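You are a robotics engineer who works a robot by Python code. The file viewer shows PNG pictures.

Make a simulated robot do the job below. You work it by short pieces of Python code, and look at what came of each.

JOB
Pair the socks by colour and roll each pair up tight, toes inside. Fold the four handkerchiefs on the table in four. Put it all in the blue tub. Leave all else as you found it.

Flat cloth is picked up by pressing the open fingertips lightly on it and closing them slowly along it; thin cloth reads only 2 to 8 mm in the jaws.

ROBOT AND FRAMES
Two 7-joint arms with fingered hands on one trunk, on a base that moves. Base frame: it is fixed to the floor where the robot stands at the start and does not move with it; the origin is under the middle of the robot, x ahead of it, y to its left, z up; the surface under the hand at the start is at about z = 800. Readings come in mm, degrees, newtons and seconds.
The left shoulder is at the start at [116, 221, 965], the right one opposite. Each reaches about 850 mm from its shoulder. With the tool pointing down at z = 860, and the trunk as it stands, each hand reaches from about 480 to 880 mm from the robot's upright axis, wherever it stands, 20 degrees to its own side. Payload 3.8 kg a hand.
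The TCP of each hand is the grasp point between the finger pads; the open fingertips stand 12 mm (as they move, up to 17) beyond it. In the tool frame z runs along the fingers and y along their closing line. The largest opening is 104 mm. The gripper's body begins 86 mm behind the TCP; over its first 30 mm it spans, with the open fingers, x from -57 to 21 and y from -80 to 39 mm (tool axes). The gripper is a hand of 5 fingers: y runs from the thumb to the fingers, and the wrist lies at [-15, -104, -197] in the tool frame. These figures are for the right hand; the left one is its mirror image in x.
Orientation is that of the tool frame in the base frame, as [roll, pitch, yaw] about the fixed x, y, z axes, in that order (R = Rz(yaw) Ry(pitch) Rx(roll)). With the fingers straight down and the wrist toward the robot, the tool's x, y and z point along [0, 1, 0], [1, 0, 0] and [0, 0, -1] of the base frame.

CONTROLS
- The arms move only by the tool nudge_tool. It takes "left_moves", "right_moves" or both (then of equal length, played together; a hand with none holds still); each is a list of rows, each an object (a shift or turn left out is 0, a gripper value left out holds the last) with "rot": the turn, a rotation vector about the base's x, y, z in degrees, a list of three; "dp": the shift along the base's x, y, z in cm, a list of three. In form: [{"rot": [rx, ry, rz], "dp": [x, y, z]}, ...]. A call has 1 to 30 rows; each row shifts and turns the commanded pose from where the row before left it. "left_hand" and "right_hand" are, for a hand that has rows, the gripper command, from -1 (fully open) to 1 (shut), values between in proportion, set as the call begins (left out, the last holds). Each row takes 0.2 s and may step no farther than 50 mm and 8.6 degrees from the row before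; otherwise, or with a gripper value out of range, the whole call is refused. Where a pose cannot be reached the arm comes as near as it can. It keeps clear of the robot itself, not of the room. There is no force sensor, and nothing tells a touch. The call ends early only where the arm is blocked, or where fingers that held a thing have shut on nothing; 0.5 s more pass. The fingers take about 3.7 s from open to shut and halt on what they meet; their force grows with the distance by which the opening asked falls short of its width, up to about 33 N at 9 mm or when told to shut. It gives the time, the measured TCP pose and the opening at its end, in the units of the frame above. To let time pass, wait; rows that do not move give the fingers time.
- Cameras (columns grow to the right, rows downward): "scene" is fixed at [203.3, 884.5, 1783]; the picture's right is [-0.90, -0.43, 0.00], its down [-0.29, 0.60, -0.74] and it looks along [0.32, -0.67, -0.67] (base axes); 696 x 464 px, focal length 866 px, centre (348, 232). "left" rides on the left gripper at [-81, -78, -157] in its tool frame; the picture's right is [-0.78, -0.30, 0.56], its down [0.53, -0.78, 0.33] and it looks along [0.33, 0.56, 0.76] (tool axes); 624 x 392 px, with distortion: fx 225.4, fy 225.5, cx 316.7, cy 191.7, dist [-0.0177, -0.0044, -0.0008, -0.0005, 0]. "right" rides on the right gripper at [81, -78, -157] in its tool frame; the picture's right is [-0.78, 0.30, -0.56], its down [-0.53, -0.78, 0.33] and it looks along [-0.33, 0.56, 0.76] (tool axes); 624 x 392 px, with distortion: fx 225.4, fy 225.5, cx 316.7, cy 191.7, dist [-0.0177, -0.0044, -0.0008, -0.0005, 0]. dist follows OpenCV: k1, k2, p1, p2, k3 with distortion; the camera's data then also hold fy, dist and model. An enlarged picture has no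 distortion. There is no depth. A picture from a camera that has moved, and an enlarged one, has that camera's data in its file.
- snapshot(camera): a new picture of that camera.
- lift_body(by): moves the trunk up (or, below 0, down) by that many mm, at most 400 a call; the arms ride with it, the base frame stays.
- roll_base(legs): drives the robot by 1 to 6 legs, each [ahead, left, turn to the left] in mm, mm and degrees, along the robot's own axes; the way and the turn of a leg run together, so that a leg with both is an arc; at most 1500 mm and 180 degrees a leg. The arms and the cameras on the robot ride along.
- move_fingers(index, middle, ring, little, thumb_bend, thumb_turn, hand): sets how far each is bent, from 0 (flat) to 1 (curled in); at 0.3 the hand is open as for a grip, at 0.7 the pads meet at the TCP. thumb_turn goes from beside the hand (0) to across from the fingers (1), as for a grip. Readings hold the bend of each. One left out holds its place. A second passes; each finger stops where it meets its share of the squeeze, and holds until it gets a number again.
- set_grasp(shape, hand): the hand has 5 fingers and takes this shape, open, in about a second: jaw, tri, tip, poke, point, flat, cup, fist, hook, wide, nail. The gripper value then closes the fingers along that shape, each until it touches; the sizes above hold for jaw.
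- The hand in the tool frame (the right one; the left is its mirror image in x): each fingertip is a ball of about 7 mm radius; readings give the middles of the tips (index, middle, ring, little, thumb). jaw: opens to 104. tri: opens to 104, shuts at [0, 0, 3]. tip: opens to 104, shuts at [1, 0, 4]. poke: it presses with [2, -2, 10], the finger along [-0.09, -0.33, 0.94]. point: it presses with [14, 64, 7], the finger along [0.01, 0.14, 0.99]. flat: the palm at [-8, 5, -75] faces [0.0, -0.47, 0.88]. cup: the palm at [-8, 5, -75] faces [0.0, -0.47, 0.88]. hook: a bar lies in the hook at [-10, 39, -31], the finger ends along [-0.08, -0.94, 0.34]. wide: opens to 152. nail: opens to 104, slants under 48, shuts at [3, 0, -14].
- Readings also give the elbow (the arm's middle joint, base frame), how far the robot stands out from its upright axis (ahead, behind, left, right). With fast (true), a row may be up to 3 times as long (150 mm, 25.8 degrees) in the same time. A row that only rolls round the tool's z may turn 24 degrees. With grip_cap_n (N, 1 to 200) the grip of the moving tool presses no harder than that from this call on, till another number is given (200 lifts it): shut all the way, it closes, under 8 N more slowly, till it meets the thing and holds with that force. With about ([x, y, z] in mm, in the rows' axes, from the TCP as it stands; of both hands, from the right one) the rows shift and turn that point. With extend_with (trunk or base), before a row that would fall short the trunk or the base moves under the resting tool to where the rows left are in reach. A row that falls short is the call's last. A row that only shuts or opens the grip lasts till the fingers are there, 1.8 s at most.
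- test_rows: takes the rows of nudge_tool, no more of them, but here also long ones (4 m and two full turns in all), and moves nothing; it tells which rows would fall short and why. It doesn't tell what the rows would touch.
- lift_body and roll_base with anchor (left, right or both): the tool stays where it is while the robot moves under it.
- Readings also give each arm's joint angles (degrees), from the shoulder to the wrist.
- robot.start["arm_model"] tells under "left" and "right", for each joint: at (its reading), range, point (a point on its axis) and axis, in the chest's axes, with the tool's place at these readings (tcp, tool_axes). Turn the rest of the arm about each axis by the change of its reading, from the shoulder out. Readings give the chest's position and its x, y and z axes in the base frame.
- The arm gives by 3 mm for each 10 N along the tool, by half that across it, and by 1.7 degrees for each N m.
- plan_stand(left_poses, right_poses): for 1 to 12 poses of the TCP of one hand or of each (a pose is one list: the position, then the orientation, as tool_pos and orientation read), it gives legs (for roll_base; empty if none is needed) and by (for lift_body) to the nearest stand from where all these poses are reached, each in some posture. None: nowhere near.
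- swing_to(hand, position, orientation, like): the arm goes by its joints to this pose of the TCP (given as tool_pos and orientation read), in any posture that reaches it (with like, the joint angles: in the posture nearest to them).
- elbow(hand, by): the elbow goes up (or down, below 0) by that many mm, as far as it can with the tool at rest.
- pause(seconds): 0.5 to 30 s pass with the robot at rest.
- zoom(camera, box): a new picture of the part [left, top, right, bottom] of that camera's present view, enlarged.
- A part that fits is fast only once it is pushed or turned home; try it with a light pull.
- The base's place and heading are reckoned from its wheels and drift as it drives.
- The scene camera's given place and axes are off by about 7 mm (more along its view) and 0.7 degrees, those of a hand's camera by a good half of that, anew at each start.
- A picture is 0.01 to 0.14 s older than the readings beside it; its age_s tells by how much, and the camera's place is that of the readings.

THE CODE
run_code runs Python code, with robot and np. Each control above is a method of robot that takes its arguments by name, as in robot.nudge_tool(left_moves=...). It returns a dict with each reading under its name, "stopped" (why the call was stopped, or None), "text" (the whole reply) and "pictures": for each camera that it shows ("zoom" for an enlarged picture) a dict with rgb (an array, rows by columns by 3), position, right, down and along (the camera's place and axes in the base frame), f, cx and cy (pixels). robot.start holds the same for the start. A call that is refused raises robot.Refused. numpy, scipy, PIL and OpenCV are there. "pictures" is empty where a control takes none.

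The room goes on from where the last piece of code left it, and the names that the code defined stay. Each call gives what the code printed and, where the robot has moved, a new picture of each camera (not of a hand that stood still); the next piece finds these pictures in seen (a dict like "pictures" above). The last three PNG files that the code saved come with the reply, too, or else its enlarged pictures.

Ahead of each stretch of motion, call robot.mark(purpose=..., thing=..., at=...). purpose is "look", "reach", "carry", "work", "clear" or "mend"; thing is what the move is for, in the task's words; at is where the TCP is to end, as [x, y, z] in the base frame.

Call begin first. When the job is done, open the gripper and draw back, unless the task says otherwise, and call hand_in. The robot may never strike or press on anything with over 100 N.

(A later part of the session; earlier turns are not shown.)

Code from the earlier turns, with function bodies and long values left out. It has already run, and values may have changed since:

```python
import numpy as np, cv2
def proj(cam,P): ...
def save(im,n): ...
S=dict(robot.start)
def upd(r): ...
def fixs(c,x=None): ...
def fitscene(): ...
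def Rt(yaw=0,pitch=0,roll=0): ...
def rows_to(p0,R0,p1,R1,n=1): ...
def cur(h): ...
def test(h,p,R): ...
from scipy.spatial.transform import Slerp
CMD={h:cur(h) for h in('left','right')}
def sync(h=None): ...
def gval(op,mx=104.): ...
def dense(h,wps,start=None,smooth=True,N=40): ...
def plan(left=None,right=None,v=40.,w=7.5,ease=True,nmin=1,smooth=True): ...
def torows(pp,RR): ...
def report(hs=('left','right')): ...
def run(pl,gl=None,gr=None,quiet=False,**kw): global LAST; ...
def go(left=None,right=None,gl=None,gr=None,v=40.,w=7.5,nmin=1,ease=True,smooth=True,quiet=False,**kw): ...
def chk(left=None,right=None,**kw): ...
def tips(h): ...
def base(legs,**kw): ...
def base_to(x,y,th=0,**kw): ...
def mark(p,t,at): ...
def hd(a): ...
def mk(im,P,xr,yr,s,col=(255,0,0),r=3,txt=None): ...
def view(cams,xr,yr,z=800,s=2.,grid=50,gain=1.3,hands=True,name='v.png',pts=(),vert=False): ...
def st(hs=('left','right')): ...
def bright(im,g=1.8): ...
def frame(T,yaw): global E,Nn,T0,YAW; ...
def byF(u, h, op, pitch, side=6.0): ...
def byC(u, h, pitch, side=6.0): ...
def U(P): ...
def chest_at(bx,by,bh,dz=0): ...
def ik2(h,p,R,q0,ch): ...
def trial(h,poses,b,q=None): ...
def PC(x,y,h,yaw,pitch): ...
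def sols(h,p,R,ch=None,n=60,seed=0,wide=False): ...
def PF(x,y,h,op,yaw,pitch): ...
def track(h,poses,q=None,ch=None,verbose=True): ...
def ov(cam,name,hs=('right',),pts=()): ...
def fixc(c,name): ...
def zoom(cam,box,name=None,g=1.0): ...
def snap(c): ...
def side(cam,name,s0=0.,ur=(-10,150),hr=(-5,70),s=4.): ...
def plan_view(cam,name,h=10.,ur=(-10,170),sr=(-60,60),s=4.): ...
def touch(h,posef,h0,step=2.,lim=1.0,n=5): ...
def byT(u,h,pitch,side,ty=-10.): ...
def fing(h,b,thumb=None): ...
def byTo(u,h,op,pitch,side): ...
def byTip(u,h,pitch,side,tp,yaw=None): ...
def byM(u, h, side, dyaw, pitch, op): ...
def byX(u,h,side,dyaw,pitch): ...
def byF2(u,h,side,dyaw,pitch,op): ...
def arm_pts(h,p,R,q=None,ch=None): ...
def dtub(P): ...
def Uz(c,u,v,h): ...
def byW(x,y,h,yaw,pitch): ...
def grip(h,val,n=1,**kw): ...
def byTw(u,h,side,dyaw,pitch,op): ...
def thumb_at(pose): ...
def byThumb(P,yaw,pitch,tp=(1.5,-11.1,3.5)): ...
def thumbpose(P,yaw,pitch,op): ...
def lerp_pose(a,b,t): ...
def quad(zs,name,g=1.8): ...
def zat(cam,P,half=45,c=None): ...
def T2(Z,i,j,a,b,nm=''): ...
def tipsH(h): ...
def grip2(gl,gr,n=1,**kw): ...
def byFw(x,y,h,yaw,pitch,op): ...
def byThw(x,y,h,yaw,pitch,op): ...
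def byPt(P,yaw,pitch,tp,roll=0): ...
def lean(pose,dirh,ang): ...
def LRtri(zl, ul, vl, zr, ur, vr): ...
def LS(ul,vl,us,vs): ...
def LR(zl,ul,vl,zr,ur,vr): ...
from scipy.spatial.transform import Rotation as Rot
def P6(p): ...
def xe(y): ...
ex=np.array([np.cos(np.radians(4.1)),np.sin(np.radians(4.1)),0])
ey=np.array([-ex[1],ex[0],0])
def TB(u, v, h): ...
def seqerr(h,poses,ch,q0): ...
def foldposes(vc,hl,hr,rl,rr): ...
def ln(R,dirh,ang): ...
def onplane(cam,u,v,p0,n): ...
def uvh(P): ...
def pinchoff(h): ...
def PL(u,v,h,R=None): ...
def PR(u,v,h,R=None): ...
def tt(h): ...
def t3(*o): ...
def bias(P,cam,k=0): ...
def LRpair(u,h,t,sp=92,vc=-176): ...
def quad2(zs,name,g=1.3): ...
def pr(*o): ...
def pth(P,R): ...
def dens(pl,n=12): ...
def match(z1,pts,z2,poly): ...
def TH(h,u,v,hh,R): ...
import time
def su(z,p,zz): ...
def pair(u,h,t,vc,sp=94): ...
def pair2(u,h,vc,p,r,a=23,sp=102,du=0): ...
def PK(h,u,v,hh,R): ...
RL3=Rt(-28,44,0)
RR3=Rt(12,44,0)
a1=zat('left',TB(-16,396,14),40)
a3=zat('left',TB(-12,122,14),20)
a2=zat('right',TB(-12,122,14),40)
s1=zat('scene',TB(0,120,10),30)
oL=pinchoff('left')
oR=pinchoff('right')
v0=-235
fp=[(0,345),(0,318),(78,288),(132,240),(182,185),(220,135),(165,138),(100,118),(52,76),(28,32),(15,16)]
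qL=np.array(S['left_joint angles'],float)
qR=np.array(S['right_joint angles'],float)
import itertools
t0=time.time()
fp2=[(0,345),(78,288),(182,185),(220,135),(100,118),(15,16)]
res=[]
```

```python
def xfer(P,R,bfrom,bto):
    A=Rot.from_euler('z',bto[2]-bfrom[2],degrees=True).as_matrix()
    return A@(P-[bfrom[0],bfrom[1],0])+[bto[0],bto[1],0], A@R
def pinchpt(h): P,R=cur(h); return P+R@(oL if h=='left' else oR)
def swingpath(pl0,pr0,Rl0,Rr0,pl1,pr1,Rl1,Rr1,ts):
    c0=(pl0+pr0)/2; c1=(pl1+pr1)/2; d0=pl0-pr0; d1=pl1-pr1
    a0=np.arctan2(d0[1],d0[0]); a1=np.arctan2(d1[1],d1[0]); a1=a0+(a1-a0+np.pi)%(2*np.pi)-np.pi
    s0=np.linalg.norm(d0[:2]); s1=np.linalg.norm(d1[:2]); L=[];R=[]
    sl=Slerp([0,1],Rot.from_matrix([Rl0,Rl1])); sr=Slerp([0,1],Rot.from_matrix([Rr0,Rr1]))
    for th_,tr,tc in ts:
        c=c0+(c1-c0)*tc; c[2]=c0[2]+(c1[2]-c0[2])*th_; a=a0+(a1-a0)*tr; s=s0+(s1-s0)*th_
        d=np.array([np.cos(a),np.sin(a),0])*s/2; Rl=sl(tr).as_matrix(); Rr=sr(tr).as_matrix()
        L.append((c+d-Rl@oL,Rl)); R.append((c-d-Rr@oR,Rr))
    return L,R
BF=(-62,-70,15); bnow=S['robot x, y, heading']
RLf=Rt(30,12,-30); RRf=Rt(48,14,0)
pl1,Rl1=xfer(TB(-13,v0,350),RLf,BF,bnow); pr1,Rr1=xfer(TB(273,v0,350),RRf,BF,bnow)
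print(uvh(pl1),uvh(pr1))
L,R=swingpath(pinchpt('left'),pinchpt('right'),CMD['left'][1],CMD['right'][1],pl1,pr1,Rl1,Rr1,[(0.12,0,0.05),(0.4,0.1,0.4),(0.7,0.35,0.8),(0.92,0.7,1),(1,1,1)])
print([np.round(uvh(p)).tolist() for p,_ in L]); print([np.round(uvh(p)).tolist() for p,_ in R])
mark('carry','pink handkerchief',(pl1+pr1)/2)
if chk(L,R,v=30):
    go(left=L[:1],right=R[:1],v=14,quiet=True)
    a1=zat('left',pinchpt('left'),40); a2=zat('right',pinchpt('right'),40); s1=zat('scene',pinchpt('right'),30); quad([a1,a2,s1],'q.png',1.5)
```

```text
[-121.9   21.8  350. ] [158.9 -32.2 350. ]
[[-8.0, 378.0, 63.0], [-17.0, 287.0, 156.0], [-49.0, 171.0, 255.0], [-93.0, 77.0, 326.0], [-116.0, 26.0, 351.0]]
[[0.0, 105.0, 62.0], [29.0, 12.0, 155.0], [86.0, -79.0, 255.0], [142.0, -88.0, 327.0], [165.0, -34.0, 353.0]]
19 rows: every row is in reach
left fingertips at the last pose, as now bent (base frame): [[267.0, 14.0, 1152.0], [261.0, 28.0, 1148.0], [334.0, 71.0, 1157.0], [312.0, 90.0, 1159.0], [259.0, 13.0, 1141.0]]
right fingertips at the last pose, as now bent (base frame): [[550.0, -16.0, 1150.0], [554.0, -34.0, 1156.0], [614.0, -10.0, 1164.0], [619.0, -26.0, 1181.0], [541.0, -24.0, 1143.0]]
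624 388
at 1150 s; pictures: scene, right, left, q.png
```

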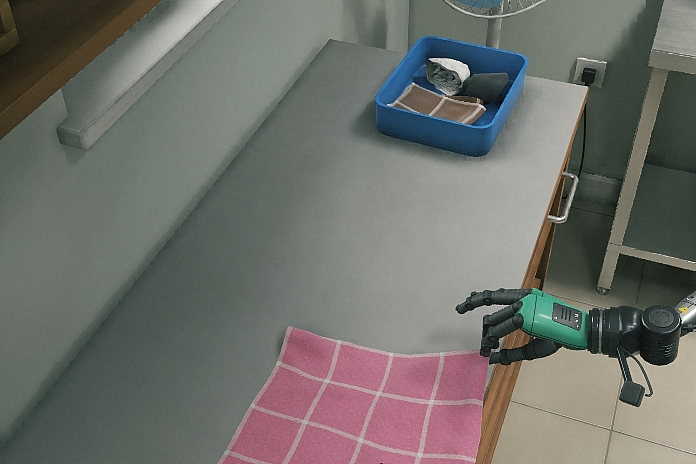

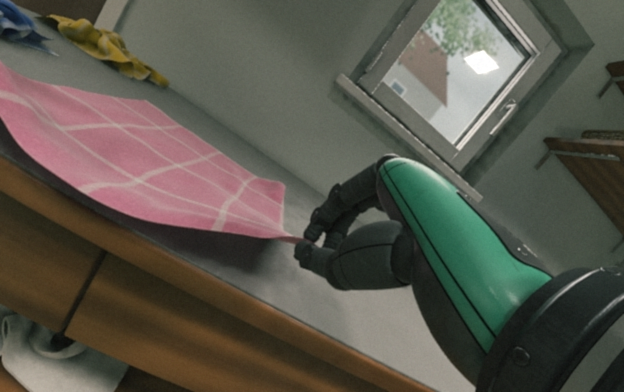

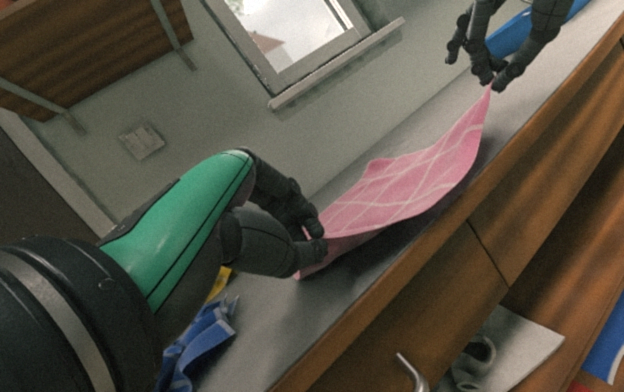

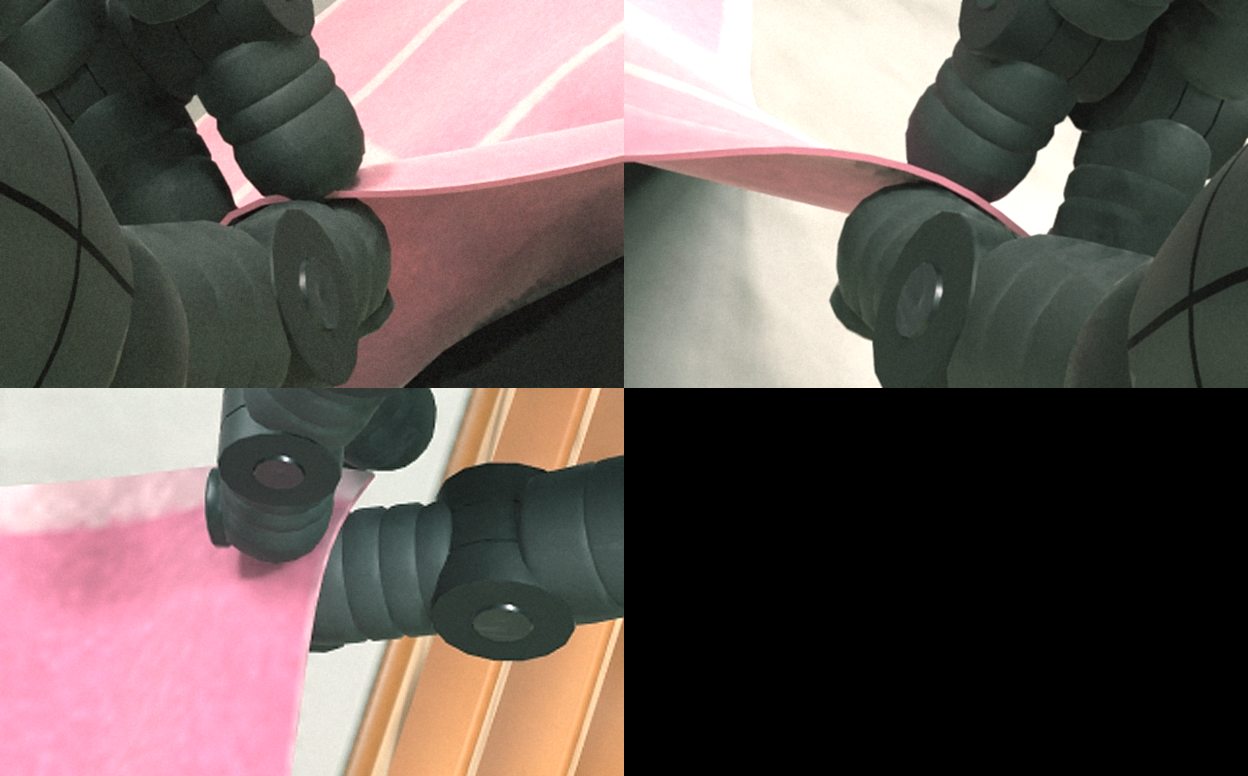

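```python
def cpath(W,Rl0,Rr0,Rl1,Rr1,a0,a1):
    sl=Slerp([0,1],Rot.from_matrix([Rl0,Rl1])); sr=Slerp([0,1],Rot.from_matrix([Rr0,Rr1])); L=[];R=[]
    for c,tr,s in W:
        a=np.radians(a0+(a1-a0)*tr); d=np.array([np.cos(a),np.sin(a),0])*s/2; Rl=sl(tr).as_matrix(); Rr=sr(tr).as_matrix()
        L.append((c+d-Rl@oL,Rl)); R.append((c-d-Rr@oR,Rr))
    return L,R
d1=pl1-pr1; a1_=np.degrees(np.arctan2(d1[1],d1[0]))%360; print(a1_)
W=[(TB(50,235,170),0.04,279),(TB(100,205,275),0.2,283),(TB(85,120,343),0.55,285),((pl1+pr1)/2,1,286)]
L,R=cpath(W,CMD['left'][1],CMD['right'][1],Rl1,Rr1,94,a1_)
if chk(L,R,v=30):
    go(left=L,right=R,v=30)
    a1=zat('left',pinchpt('left'),60); a2=zat('right',pinchpt('right'),60); s1=zat('scene',(pinchpt('right')+pinchpt('left'))/2-[0,0,150],200); quad([a1,a2,s1],'q.png',1.5)
```

```text
173.2
23 rows: every row is in reach
left fingertips at the last pose, as now bent (base frame): [[267.0, 13.0, 1153.0], [261.0, 27.0, 1148.0], [334.0, 70.0, 1157.0], [312.0, 90.0, 1159.0], [259.0, 12.0, 1142.0]]
right fingertips at the last pose, as now bent (base frame): [[550.0, -16.0, 1150.0], [553.0, -34.0, 1157.0], [614.0, -10.0, 1164.0], [618.0, -26.0, 1182.0], [541.0, -24.0, 1143.0]]
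left: tcp [ 269.5   16.  1147.2] err [ 1.6 -1.5 -0.9] rot [-0.3 -0.1  0.2] open 0.0 elbow [ 131.  404. 1260.] q [135 -14 -81  86  66 -91 125]
right: tcp [ 551.8  -23.  1149.5] err [-0.8 -0.3 -0.4] rot [ 0. -0.  0.] open 0.0 elbow [ 168. -121. 1133.] q [104  43 -46  53  85 -81 -26]
624 388
at 1156 s; pictures: scene, right, left, q.png
```

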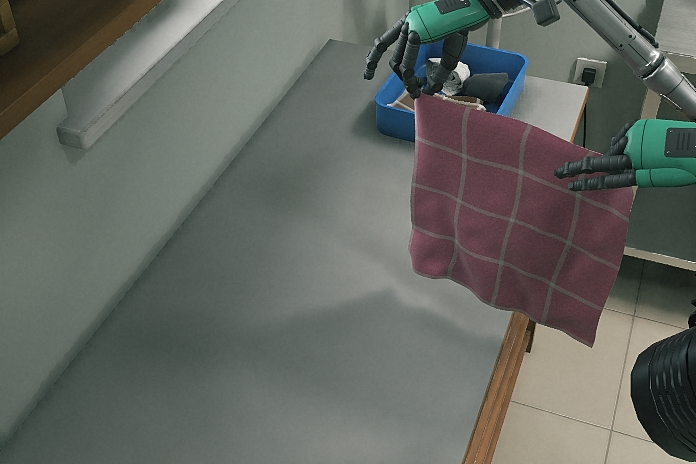

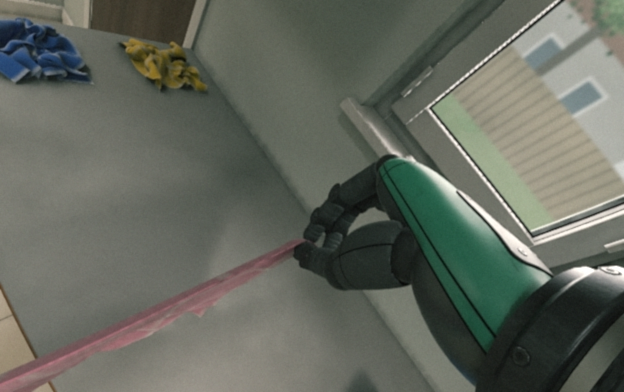

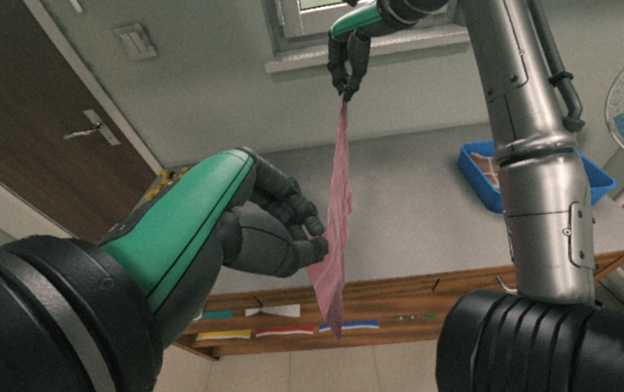

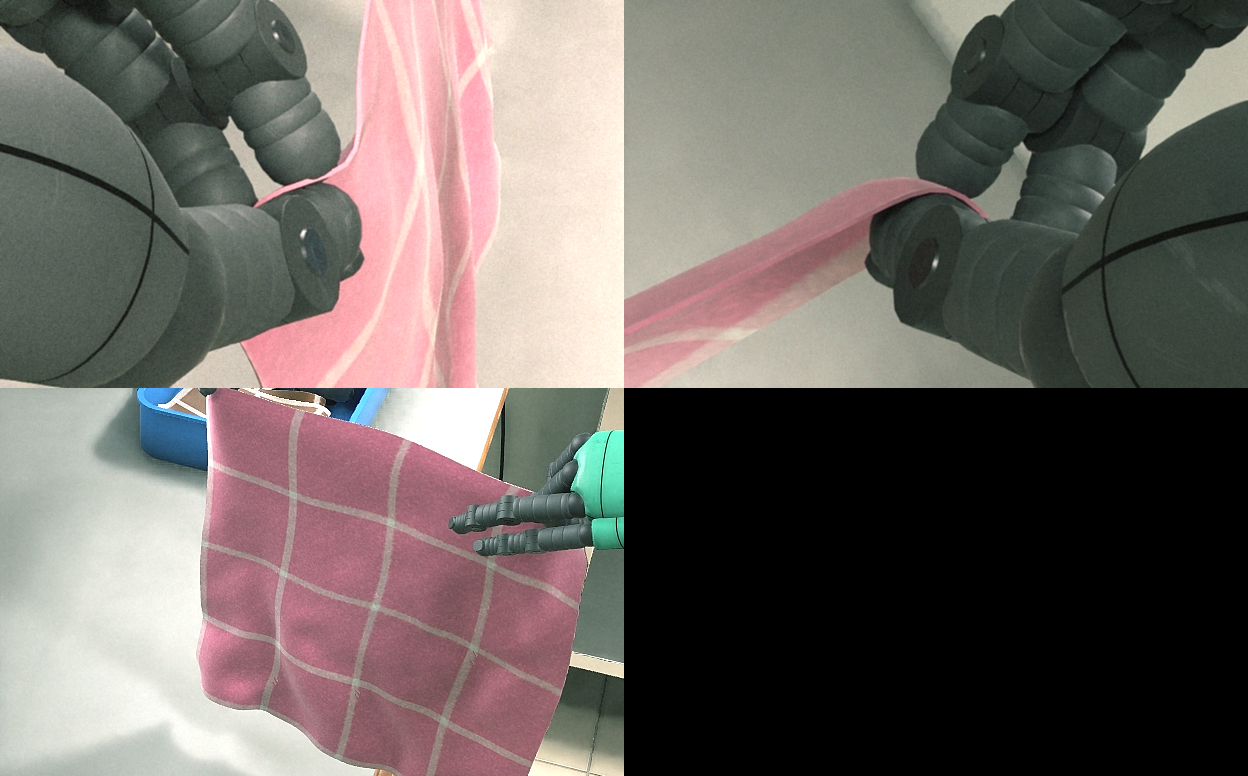

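```python
mark('carry','pink handkerchief',TB(130,v0,350))
base_to(*BF); sync('left'); sync('right')
print(uvh(pinchpt('left')),uvh(pinchpt('right')))
s1=zat('scene',TB(130,v0,190),150); a1=zat('left',TB(-10,v0,30),60); a2=zat('right',TB(130,v0,30),120); s2=zat('scene',TB(0,v0,30),50)
quad([a1,a2,s2],'q.png',1.5); save(bright(s1['rgb'],1.5),'s.png')
```

```text
base [-27.3, -73.1, 15.2] None
[  24.6 -238.2  350.4] [ 308.5 -235.4  351.2]
624 388
at 1159 s; pictures: scene, right, left, q.png, s.png
```

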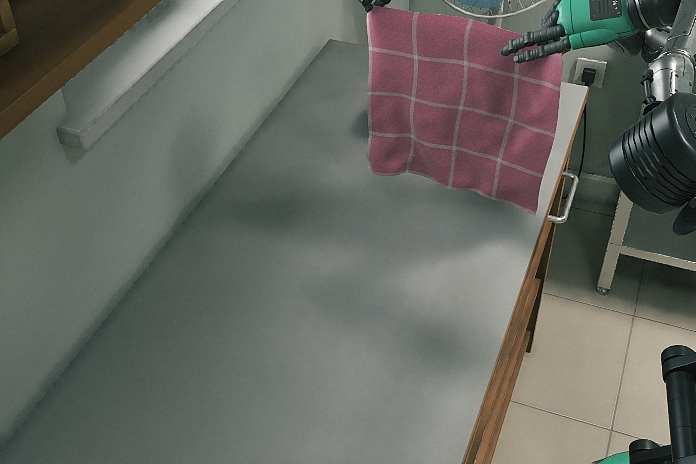

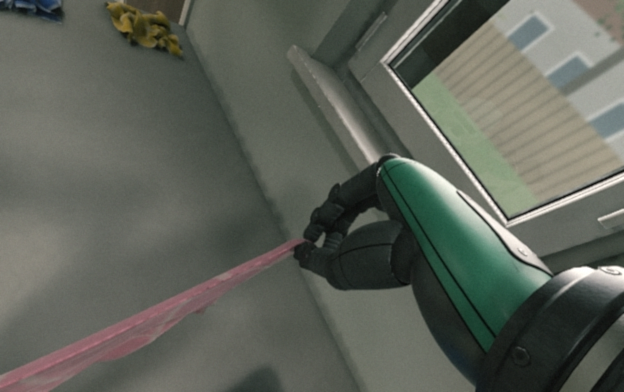

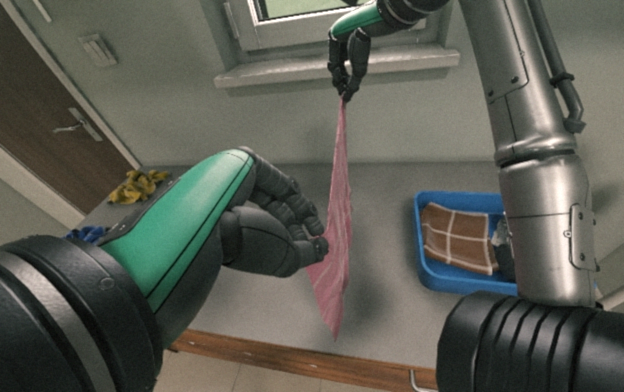

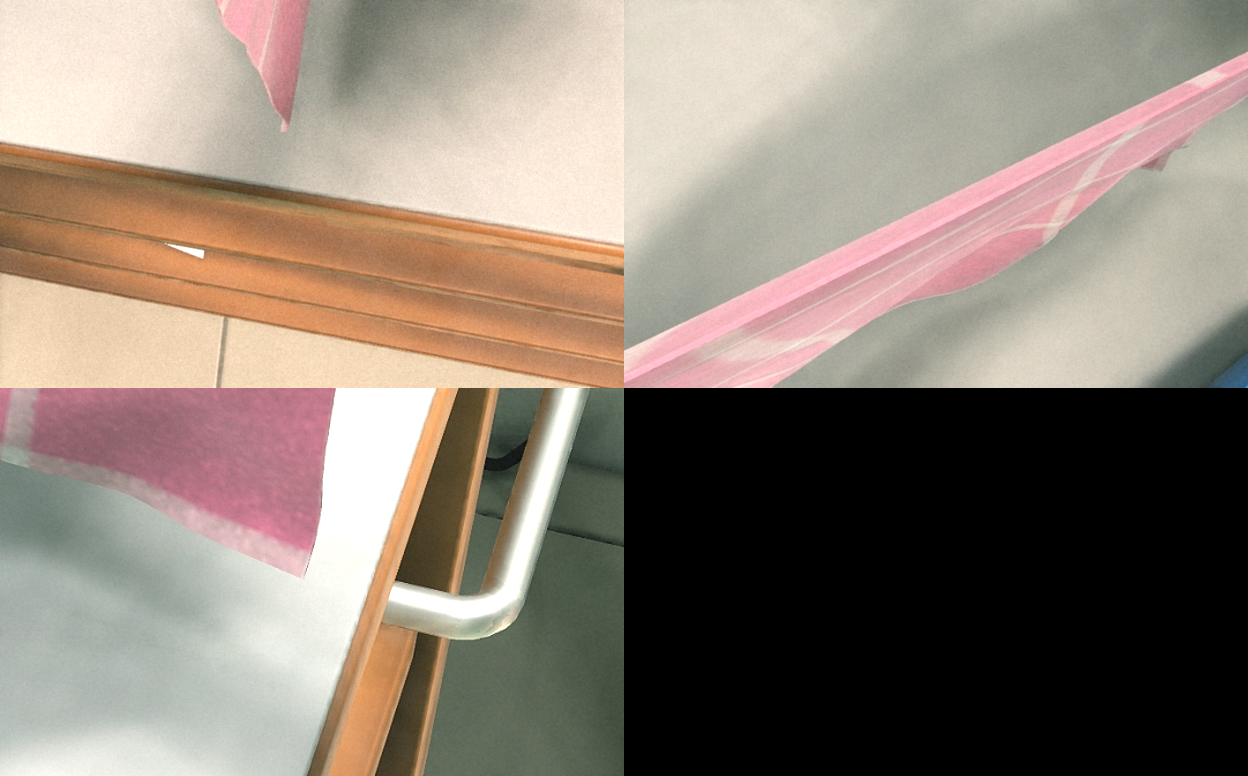

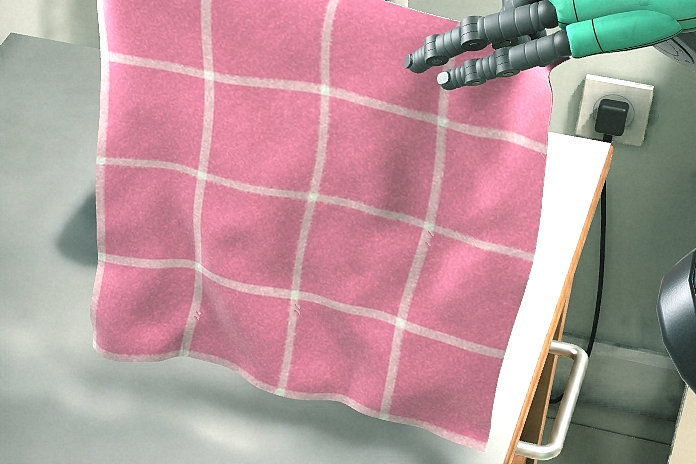

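```python
print('rim L',su(a1,(3,143),795),su(a1,(620,243),795))
print('near corner',t3((a1,285,131),(s2,305,188)))
for vv in (-237,):
    print([np.round(uvh(onplane(s1,*p,TB(0,vv,0),ey))).tolist() for p in [(485,453),(383,418),(280,396),(185,357),(98,355)]])
    print('top', [np.round(uvh(onplane(snap('scene'),*p,TB(0,vv,0),ey))).tolist() for p in [(367,8),(560,53)]])
print('scene rim',su(s2,(390,160),797),su(s2,(310,385),797))
cl=snap('left'); print('right fingertips in left cam', proj(cl,tips('right')[0]), proj(cl,tips('right')[4]))
```

```text
rim L [  -3. -107.   -2.] [   4. -342.   -2.]
near corner (array([  10.9, -225.5,   49.4]), np.float64(1.0))
[[14.0, -237.0, 26.0], [91.0, -237.0, 36.0], [169.0, -237.0, 33.0], [244.0, -237.0, 48.0], [313.0, -237.0, 30.0]]
top [[316.0, -237.0, 358.0], [20.0, -237.0, 343.0]]
scene rim [   1. -303.    0.] [   1. -213.    0.]
right fingertips in left cam [343.12634673  91.72974313] [347.44907018  97.67550492]
at 1160 s; pictures: none, as the robot has not moved
```

```python
base([[-35.,0.,0.]]); sync('left'); sync('right')
print(uvh(pinchpt('left')),uvh(pinchpt('right')))
v0=-245
def fpair(d,h,pL=12,pR=14,uL=-8,sp=289): return PL(uL,v0+d,h,Rt(30,pL,-30)),PR(uL+sp,v0+d+6,h,Rt(48,pR,0))
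mark('work','pink handkerchief',TB(140,v0+226,139))
W=[fpair(0,327),fpair(16,315),fpair(80,296,10,12),fpair(136,247,8,10),fpair(187,190,8,10),fpair(226,139,8,10)]
if chk([w[0] for w in W],[w[1] for w in W],v=24):
    go(left=[w[0] for w in W],right=[w[1] for w in W],v=[14,16,26,26,26,22])
    s1=zat('scene',TB(130,v0+60,30),150); a1=zat('left',TB(-10,v0+40,0),100); a2=zat('right',TB(280,v0+40,0),100); s2=zat('scene',TB(0,v0+30,0),50)
    quad([a1,a2,s2],'q.png',1.5); save(bright(s1['rgb'],1.5),'s.png')
```

```text
base [-63.0, -81.7, 15.2] None
[  -9.4 -247.3  349.1] [ 273.6 -244.5  350.4]
15 rows: every row is in reach
left fingertips at the last pose, as now bent (base frame): [[384.0, -17.0, 941.0], [373.0, -6.0, 938.0], [437.0, 51.0, 941.0], [412.0, 67.0, 944.0], [375.0, -21.0, 933.0]]
right fingertips at the last pose, as now bent (base frame): [[669.0, 13.0, 939.0], [676.0, -4.0, 946.0], [731.0, 32.0, 949.0], [740.0, 18.0, 967.0], [661.0, 4.0, 933.0]]
left: tcp [384.3 -13.8 936.8] err [0.7 0.3 0.2] rot [-0.1 -0.1  0.2] open 0.0 elbow [ 161.  331. 1172.] q [ 119   30 -107  133   41  -77  139]
right: tcp [672.3   7.5 938.6] err [-1.   0.9 -0. ] rot [ 0.  -0.1  0.1] open 0.0 elbow [ 346. -311. 1042.] q [ 86  26 -58  63  68 -58  -4]
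624 388
at 1166 s; pictures: scene, right, left, q.png, s.png
```

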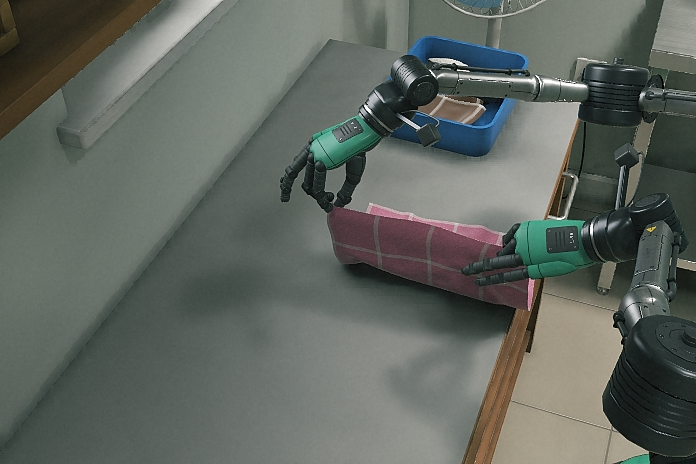

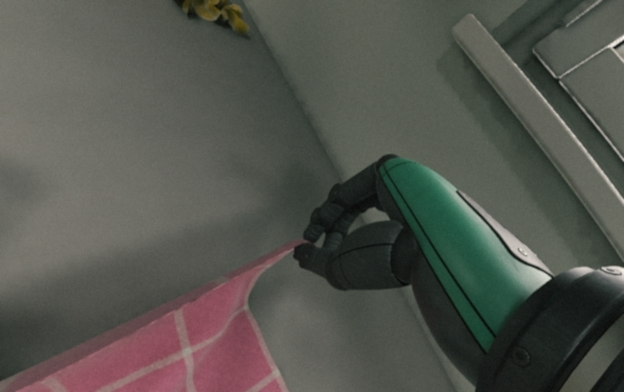

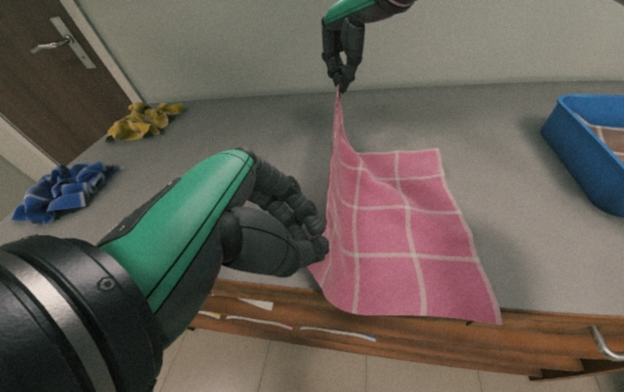

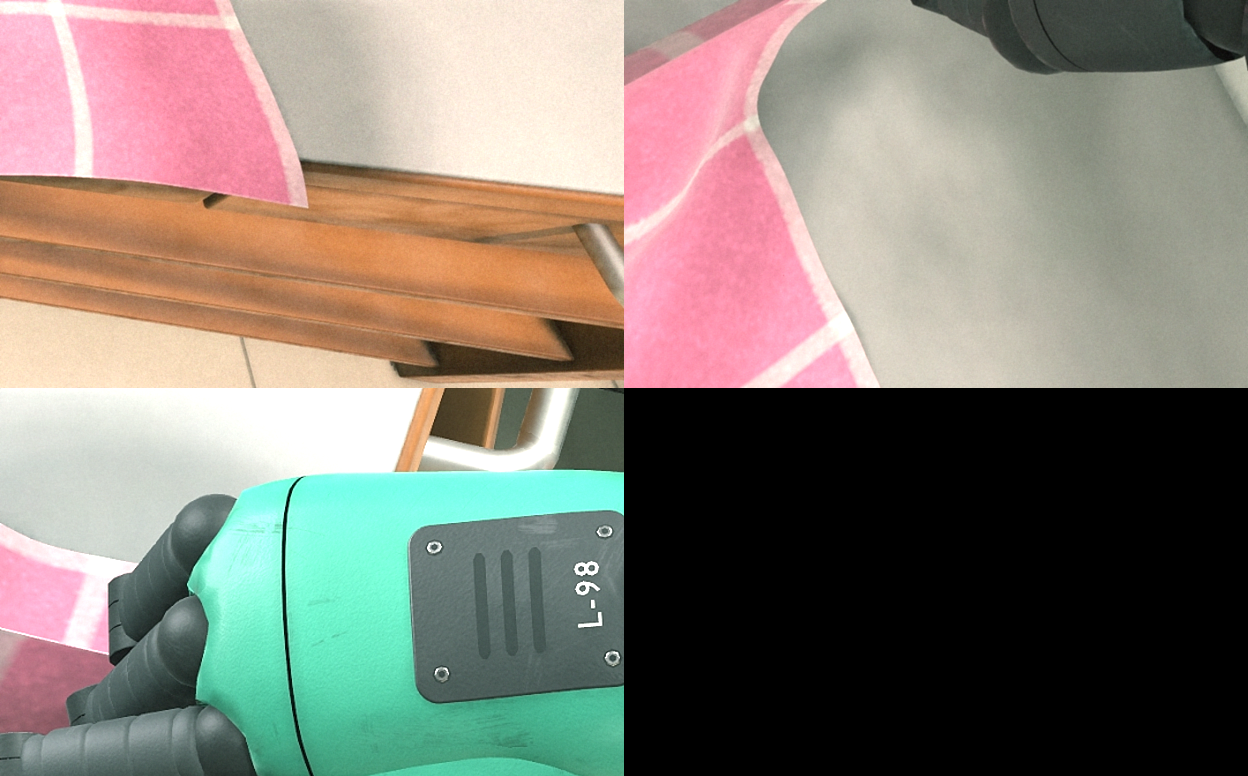

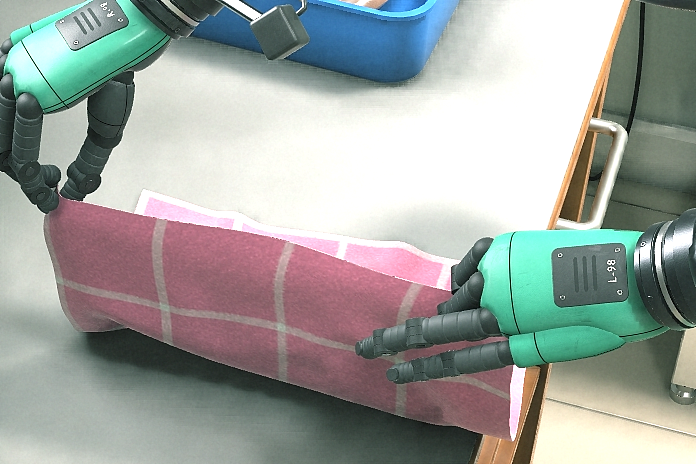

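```python
cl=snap('left')
f1=zat('left',TB(300,v0,0),30); 
print('near corner',su(a1,(307,208),796),su(a1,(307,208),792),'stripe',su(a1,(85,178),797),'rim',su(a1,(305,160),795),su(a1,(620,192),795))
print('mid stripe near',su(cl,(357,314),797),'far corner',su(cl,(438,149),797),'scene',su(s1,(143,190),799), 'edge pts',su(s1,(240,213),799),su(s1,(345,236),799),su(s1,(450,259),799))
print('right cam far edge',su(a2,(228,322),797),su(a2,(132,122),812))
print('scene rim',su(s1,(552,228),797),su(s1,(480,440),797))
save(bright(f1['rgb'],1.5),'s.png')
```

```text
near corner [ -19. -208.   -1.] [ -18. -210.   -5.] stripe [ -20. -126.    0.] rim [  -1. -213.   -2.] [   3. -318.   -2.]
mid stripe near [-28. -50.   0.] far corner [ 286. -191.    0.] scene [ 297. -206.    2.] edge pts [ 220. -207.    2.] [ 139. -211.    2.] [  60. -214.    2.]
right cam far edge [ 282. -125.    0.] [267. -44.  15.]
scene rim [  -1. -277.   -0.] [ -2. -49.   0.]
at 1166 s; pictures: s.png
```

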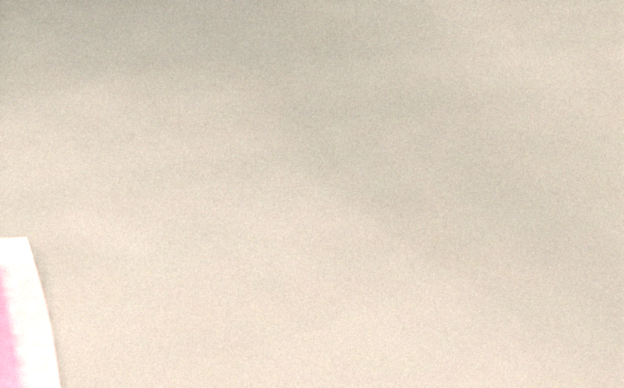

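```python
def fp_(v,h,pL=12,pR=14,uL=-8,sp=291,dv=8): return PL(uL,v,h,Rt(30,pL,-30)),PR(uL+sp,v+dv,h,Rt(48,pR,0))
mark('work','pink handkerchief',TB(140,-200,18))
W=[fp_(-62,140,10,12),fp_(-125,120,14,15),fp_(-170,78,18,18),fp_(-193,36,22,20),fp_(-201,19,24,20)]
if chk([w[0] for w in W],[w[1] for w in W],v=22):
    go(left=[w[0] for w in W],right=[w[1] for w in W],v=[20,24,24,20,12])
    s1=zat('scene',TB(130,-130,10),150); a1=zat('left',TB(-10,-190,0),80); a2=zat('right',TB(280,-190,0),80); s2=zat('left',TB(150,-160,0),130)
    quad([a1,a2,s2,s1],'q.png',1.5)
```

```text
12 rows: every row is in reach
left fingertips at the last pose, as now bent (base frame): [[397.0, -199.0, 823.0], [386.0, -187.0, 818.0], [446.0, -133.0, 844.0], [421.0, -117.0, 844.0], [389.0, -202.0, 812.0]]
right fingertips at the last pose, as now bent (base frame): [[684.0, -168.0, 820.0], [690.0, -185.0, 825.0], [744.0, -150.0, 840.0], [750.0, -167.0, 857.0], [676.0, -176.0, 812.0]]
left: tcp [ 397.8 -196.2  818.9] err [1.5 0.1 0.3] rot [ 0.2 -0.1  0.2] open 0.0 elbow [ 221.  137. 1009.] q [  84  -11 -110   98    6  -97  137]
right: tcp [ 686.9 -173.   818.7] err [-1.   0.6 -0.6] rot [-0.3 -0.   0.2] open 0.0 elbow [ 281. -427.  980.] q [ 61  48 -46  69  91 -40 -36]
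624 388
at 1169 s; pictures: scene, right, left, q.png
```

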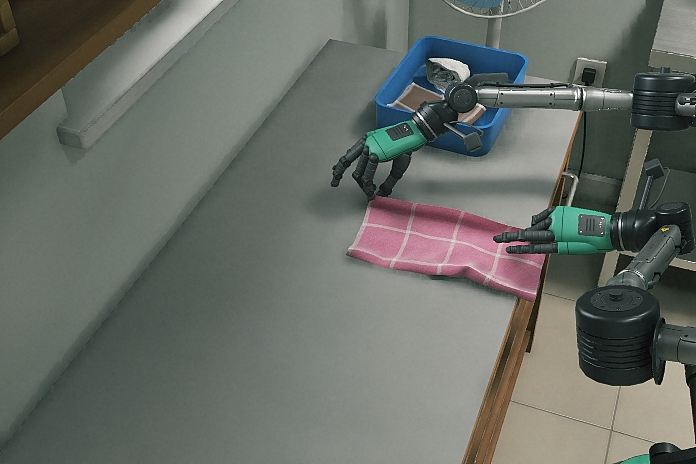

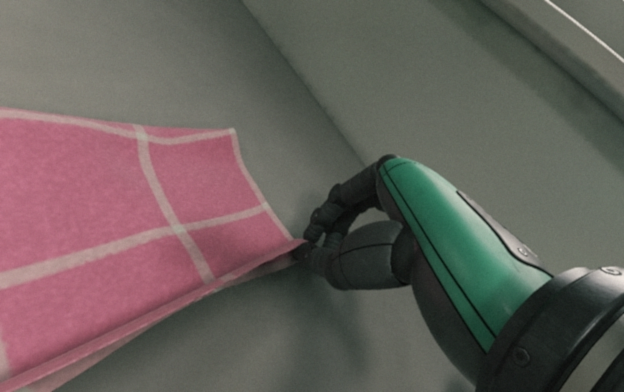

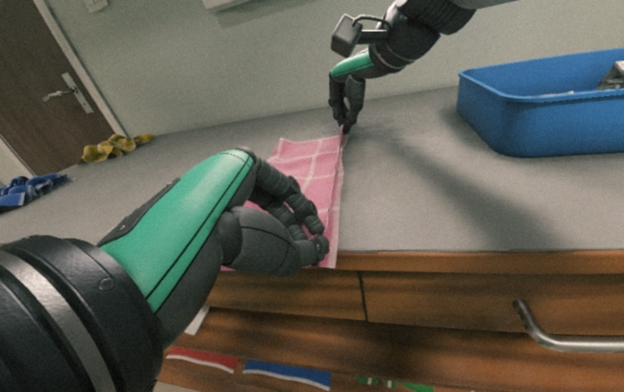

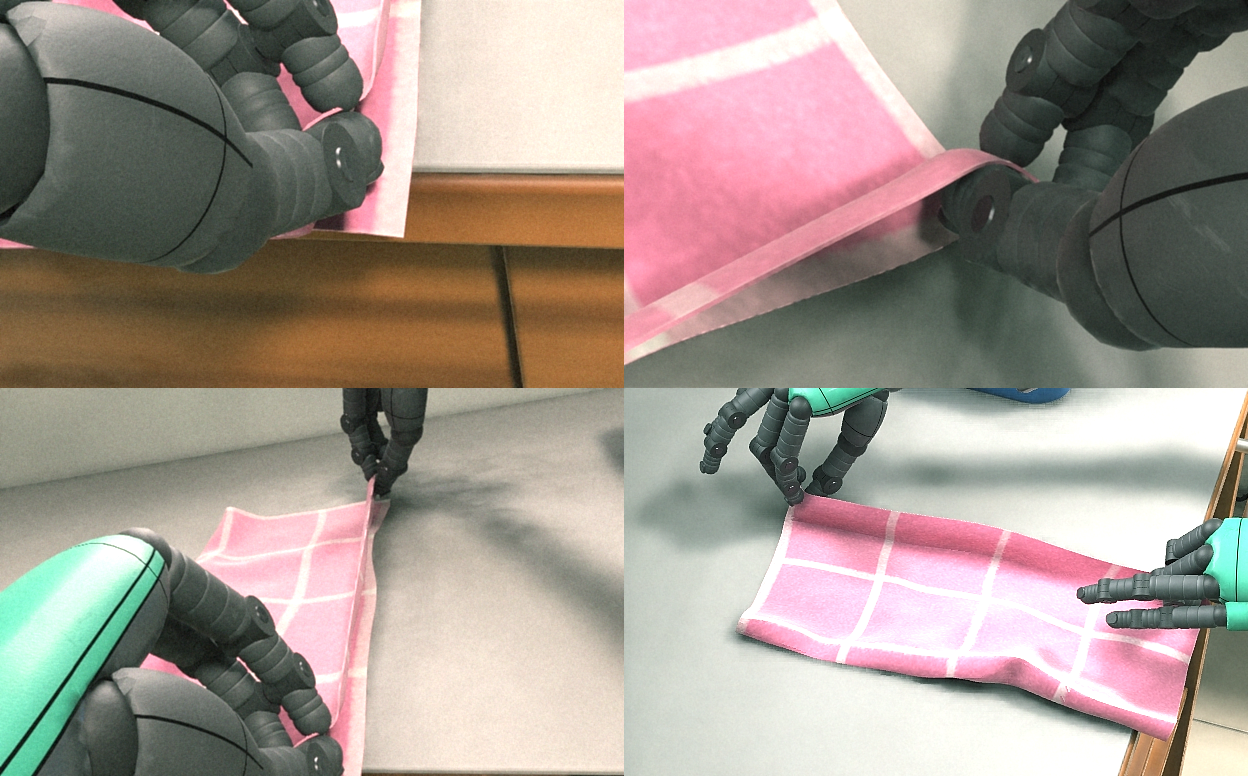

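```python
print('top quarter',[su(s1,p,802).tolist() for p in [(162,175),(258,188),(366,212),(467,240)]],'mid',[su(s1,p,812).tolist() for p in [(125,232),(222,256),(330,268),(445,303)]])
print('right cam top quarter',su(a2,(207,25),801))
mark('clear','pink handkerchief',TB(140,-205,80))
for h in ('left','right'): upd(robot.move_fingers(index=.66,middle=.62,thumb_bend=.52,hand=h))
upd(robot.pause(seconds=0.5))
s2=zat('left',TB(150,-160,0),130); a1=zat('left',TB(-10,-190,0),80); a2=zat('right',TB(280,-190,0),80); s1=zat('scene',TB(130,-130,10),150)
quad([a1,a2,s2,s1],'q.png',1.5)
```

```text
top quarter [[277.0, -146.0, 5.0], [207.0, -158.0, 5.0], [126.0, -162.0, 5.0], [51.0, -160.0, 5.0]] mid [[276.0, -70.0, 15.0], [204.0, -72.0, 15.0], [131.0, -88.0, 15.0], [48.0, -83.0, 15.0]]
right cam top quarter [ 270. -146.    4.]
624 388
at 1173 s; pictures: scene, right, left, q.png
```

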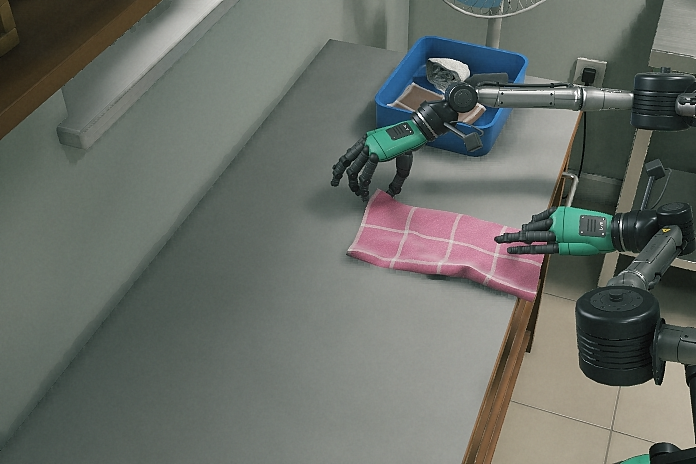

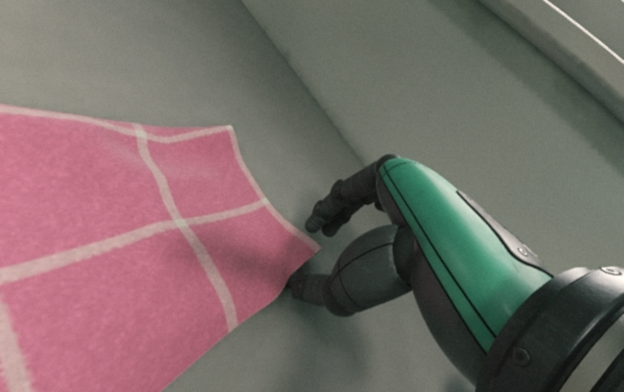

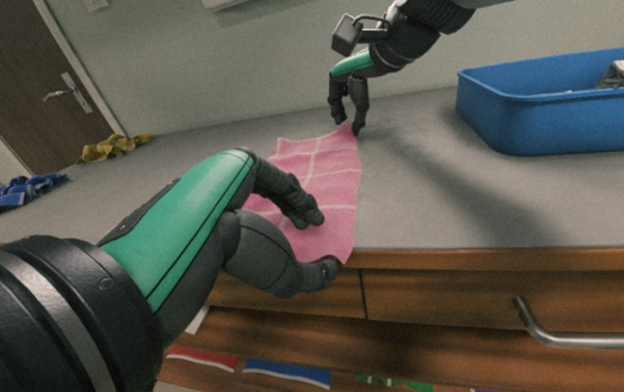

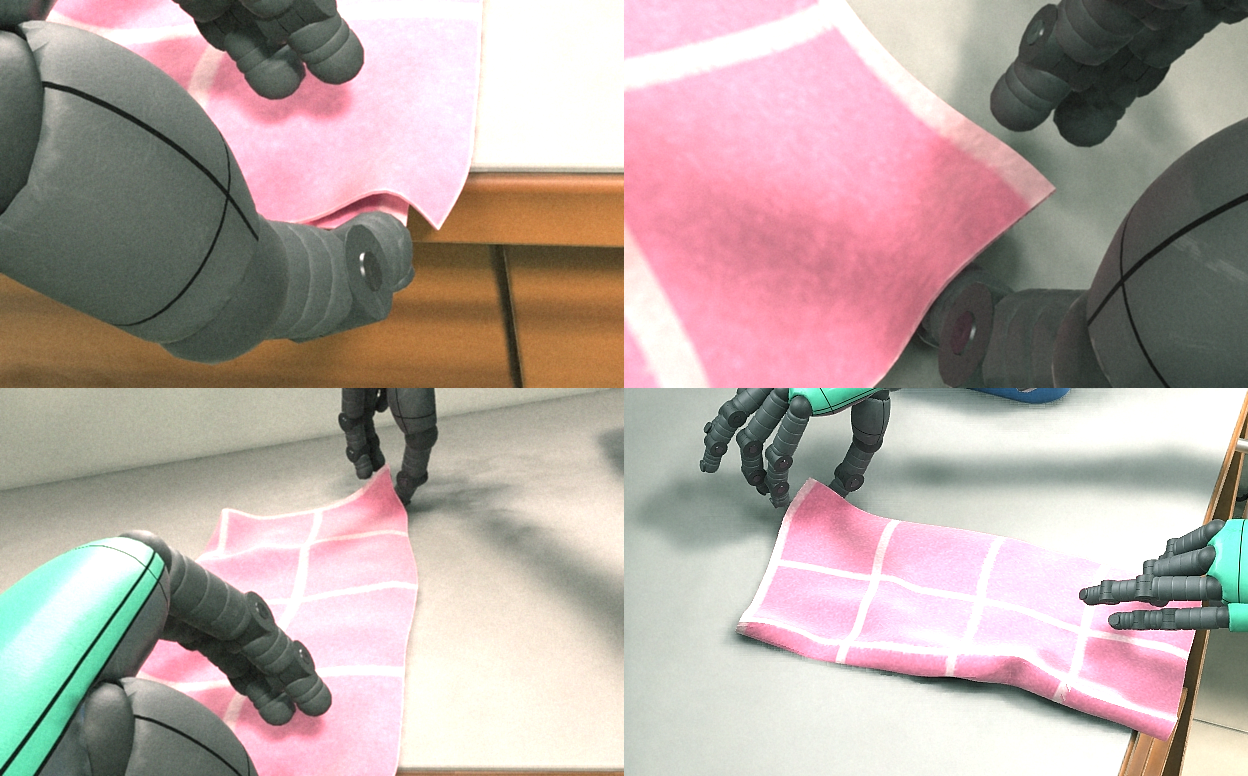

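```python
def base_to(x,y,th=0,**kw):
    bx,by,bh=S['robot x, y, heading']; t=np.radians(th-bh); a=np.radians(bh)+t/2; c,s=np.cos(a),np.sin(a)
    k=1 if abs(t)<1e-3 else (t/2)/np.sin(t/2); dx,dy=(x-bx)*k,(y-by)*k
    return base([[float(c*dx+s*dy),float(-s*dx+c*dy),float(th-bh)]],**kw)
RL3=Rt(-20,46,0); RR3=Rt(26,46,0)
THO={'left':np.array([-0.5,-18.4,2.5]),'right':np.array([4.,-18.,2.5])}
B2=(-60,-140,0); bnow=S['robot x, y, heading']
hl=xfer(*TH('left',-45,-85,55,RL3),B2,bnow); hr=xfer(*TH('right',-45,-190,55,RR3),B2,bnow)
print(uvh(hl[0]),uvh(hr[0]))
Pl,Rl=CMD['left']; Pr,Rr=CMD['right']
L=[(Pl-16*ex-6*ey,Rl),(Pl-28*ex+[0,0,35.],Rl),((Pl+hl[0])/2-20*ex+[0,0,45.],Rt(10,35,-15)),hl]
R=[(Pr-20*ey+[0,0,3.],Rr),(Pr-28*ey-10*ex+[0,0,50.],Rr),((Pr+hr[0])/2-40*ey+[0,0,65.],Rt(44,32,0)),hr]
if chk(L,R,v=34):
    go(left=L,right=R,v=[10,24,36,34])
    s1=zat('scene',TB(130,-130,10),150); a1=zat('left',TB(-10,-140,0),110); a2=zat('right',TB(-10,-140,0),110)
    quad([a1,a2,s1],'q.png',1.3)
```

```text
[-53.  79.  70.] [-25.2 -17.8  69.7]
15 rows: left hand would fall short: row 12, 13 (row 12: joint 4 at its end (1 is at the shoulder); short by 6.0 mm and 1.0 degrees; the last pose is in reach with the trunk moved by 50.0 mm; with extend_with the robot looks for a place from which the rows are in reach)
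left fingertips at the last pose, as now bent (base frame): [[337.0, 68.0, 873.0], [341.0, 85.0, 877.0], [377.0, 100.0, 930.0], [357.0, 122.0, 933.0], [306.0, 77.0, 842.0]]
right fingertips at the last pose, as now bent (base frame): [[365.0, -8.0, 872.0], [379.0, -18.0, 876.0], [409.0, -13.0, 909.0], [408.0, -35.0, 921.0], [343.0, -30.0, 841.0]]
at 1173 s; pictures: scene
```

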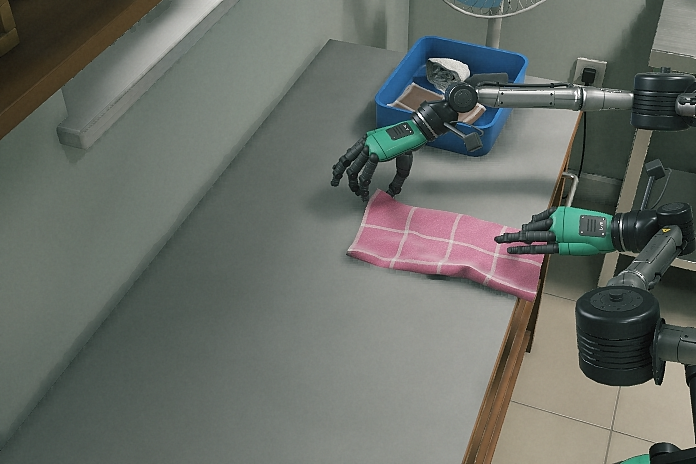

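```python
L=[(Pl-16*ex-6*ey,Rl),(Pl-26*ex+[0,0,30.],Rl),TH('left',-40,-130,55,Rt(0,38,-10))]
R=[(Pr-20*ey+[0,0,3.],Rr),(Pr-28*ey-12*ex+[0,0,48.],Rr),TH('right',90,-215,80,Rt(36,34,0))]
if chk(L,R,v=32):
    go(left=L,right=R,v=[10,24,34])
    mark('reach','pink handkerchief',TB(-45,-140,-25))
    base_to(-66,-150,1,anchor='both'); sync('left'); sync('right')
    s1=zat('scene',TB(130,-130,10),150); a1=zat('left',TB(-10,-140,0),110); a2=zat('right',TB(60,-160,0),130)
    quad([a1,a2,s1],'q.png',1.2)
```

```text
9 rows: every row is in reach
left fingertips at the last pose, as now bent (base frame): [[378.0, -138.0, 871.0], [384.0, -122.0, 871.0], [427.0, -102.0, 916.0], [408.0, -79.0, 920.0], [343.0, -132.0, 843.0]]
right fingertips at the last pose, as now bent (base frame): [[509.0, -191.0, 892.0], [522.0, -203.0, 895.0], [558.0, -197.0, 922.0], [558.0, -217.0, 936.0], [480.0, -215.0, 868.0]]
left: tcp [ 367.4 -132.5  864.6] err [-0.3 -0.6 -0.6] rot [-0.1 -0.2  0. ] open 29.6 elbow [196. 243. 988.] q [  80   10 -105  122  -14  -91  102]
right: tcp [ 502.4 -204.2  888.4] err [-1.3 -0.3 -0.7] rot [ 0.   0.1 -0.1] open 29.5 elbow [ 149. -557. 1125.] q [ 31  97 -44 130 -19 -17 105]
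base [-65.2, -153.3, 0.9] None
624 388
at 1179 s; pictures: scene, right, left, q.png
```

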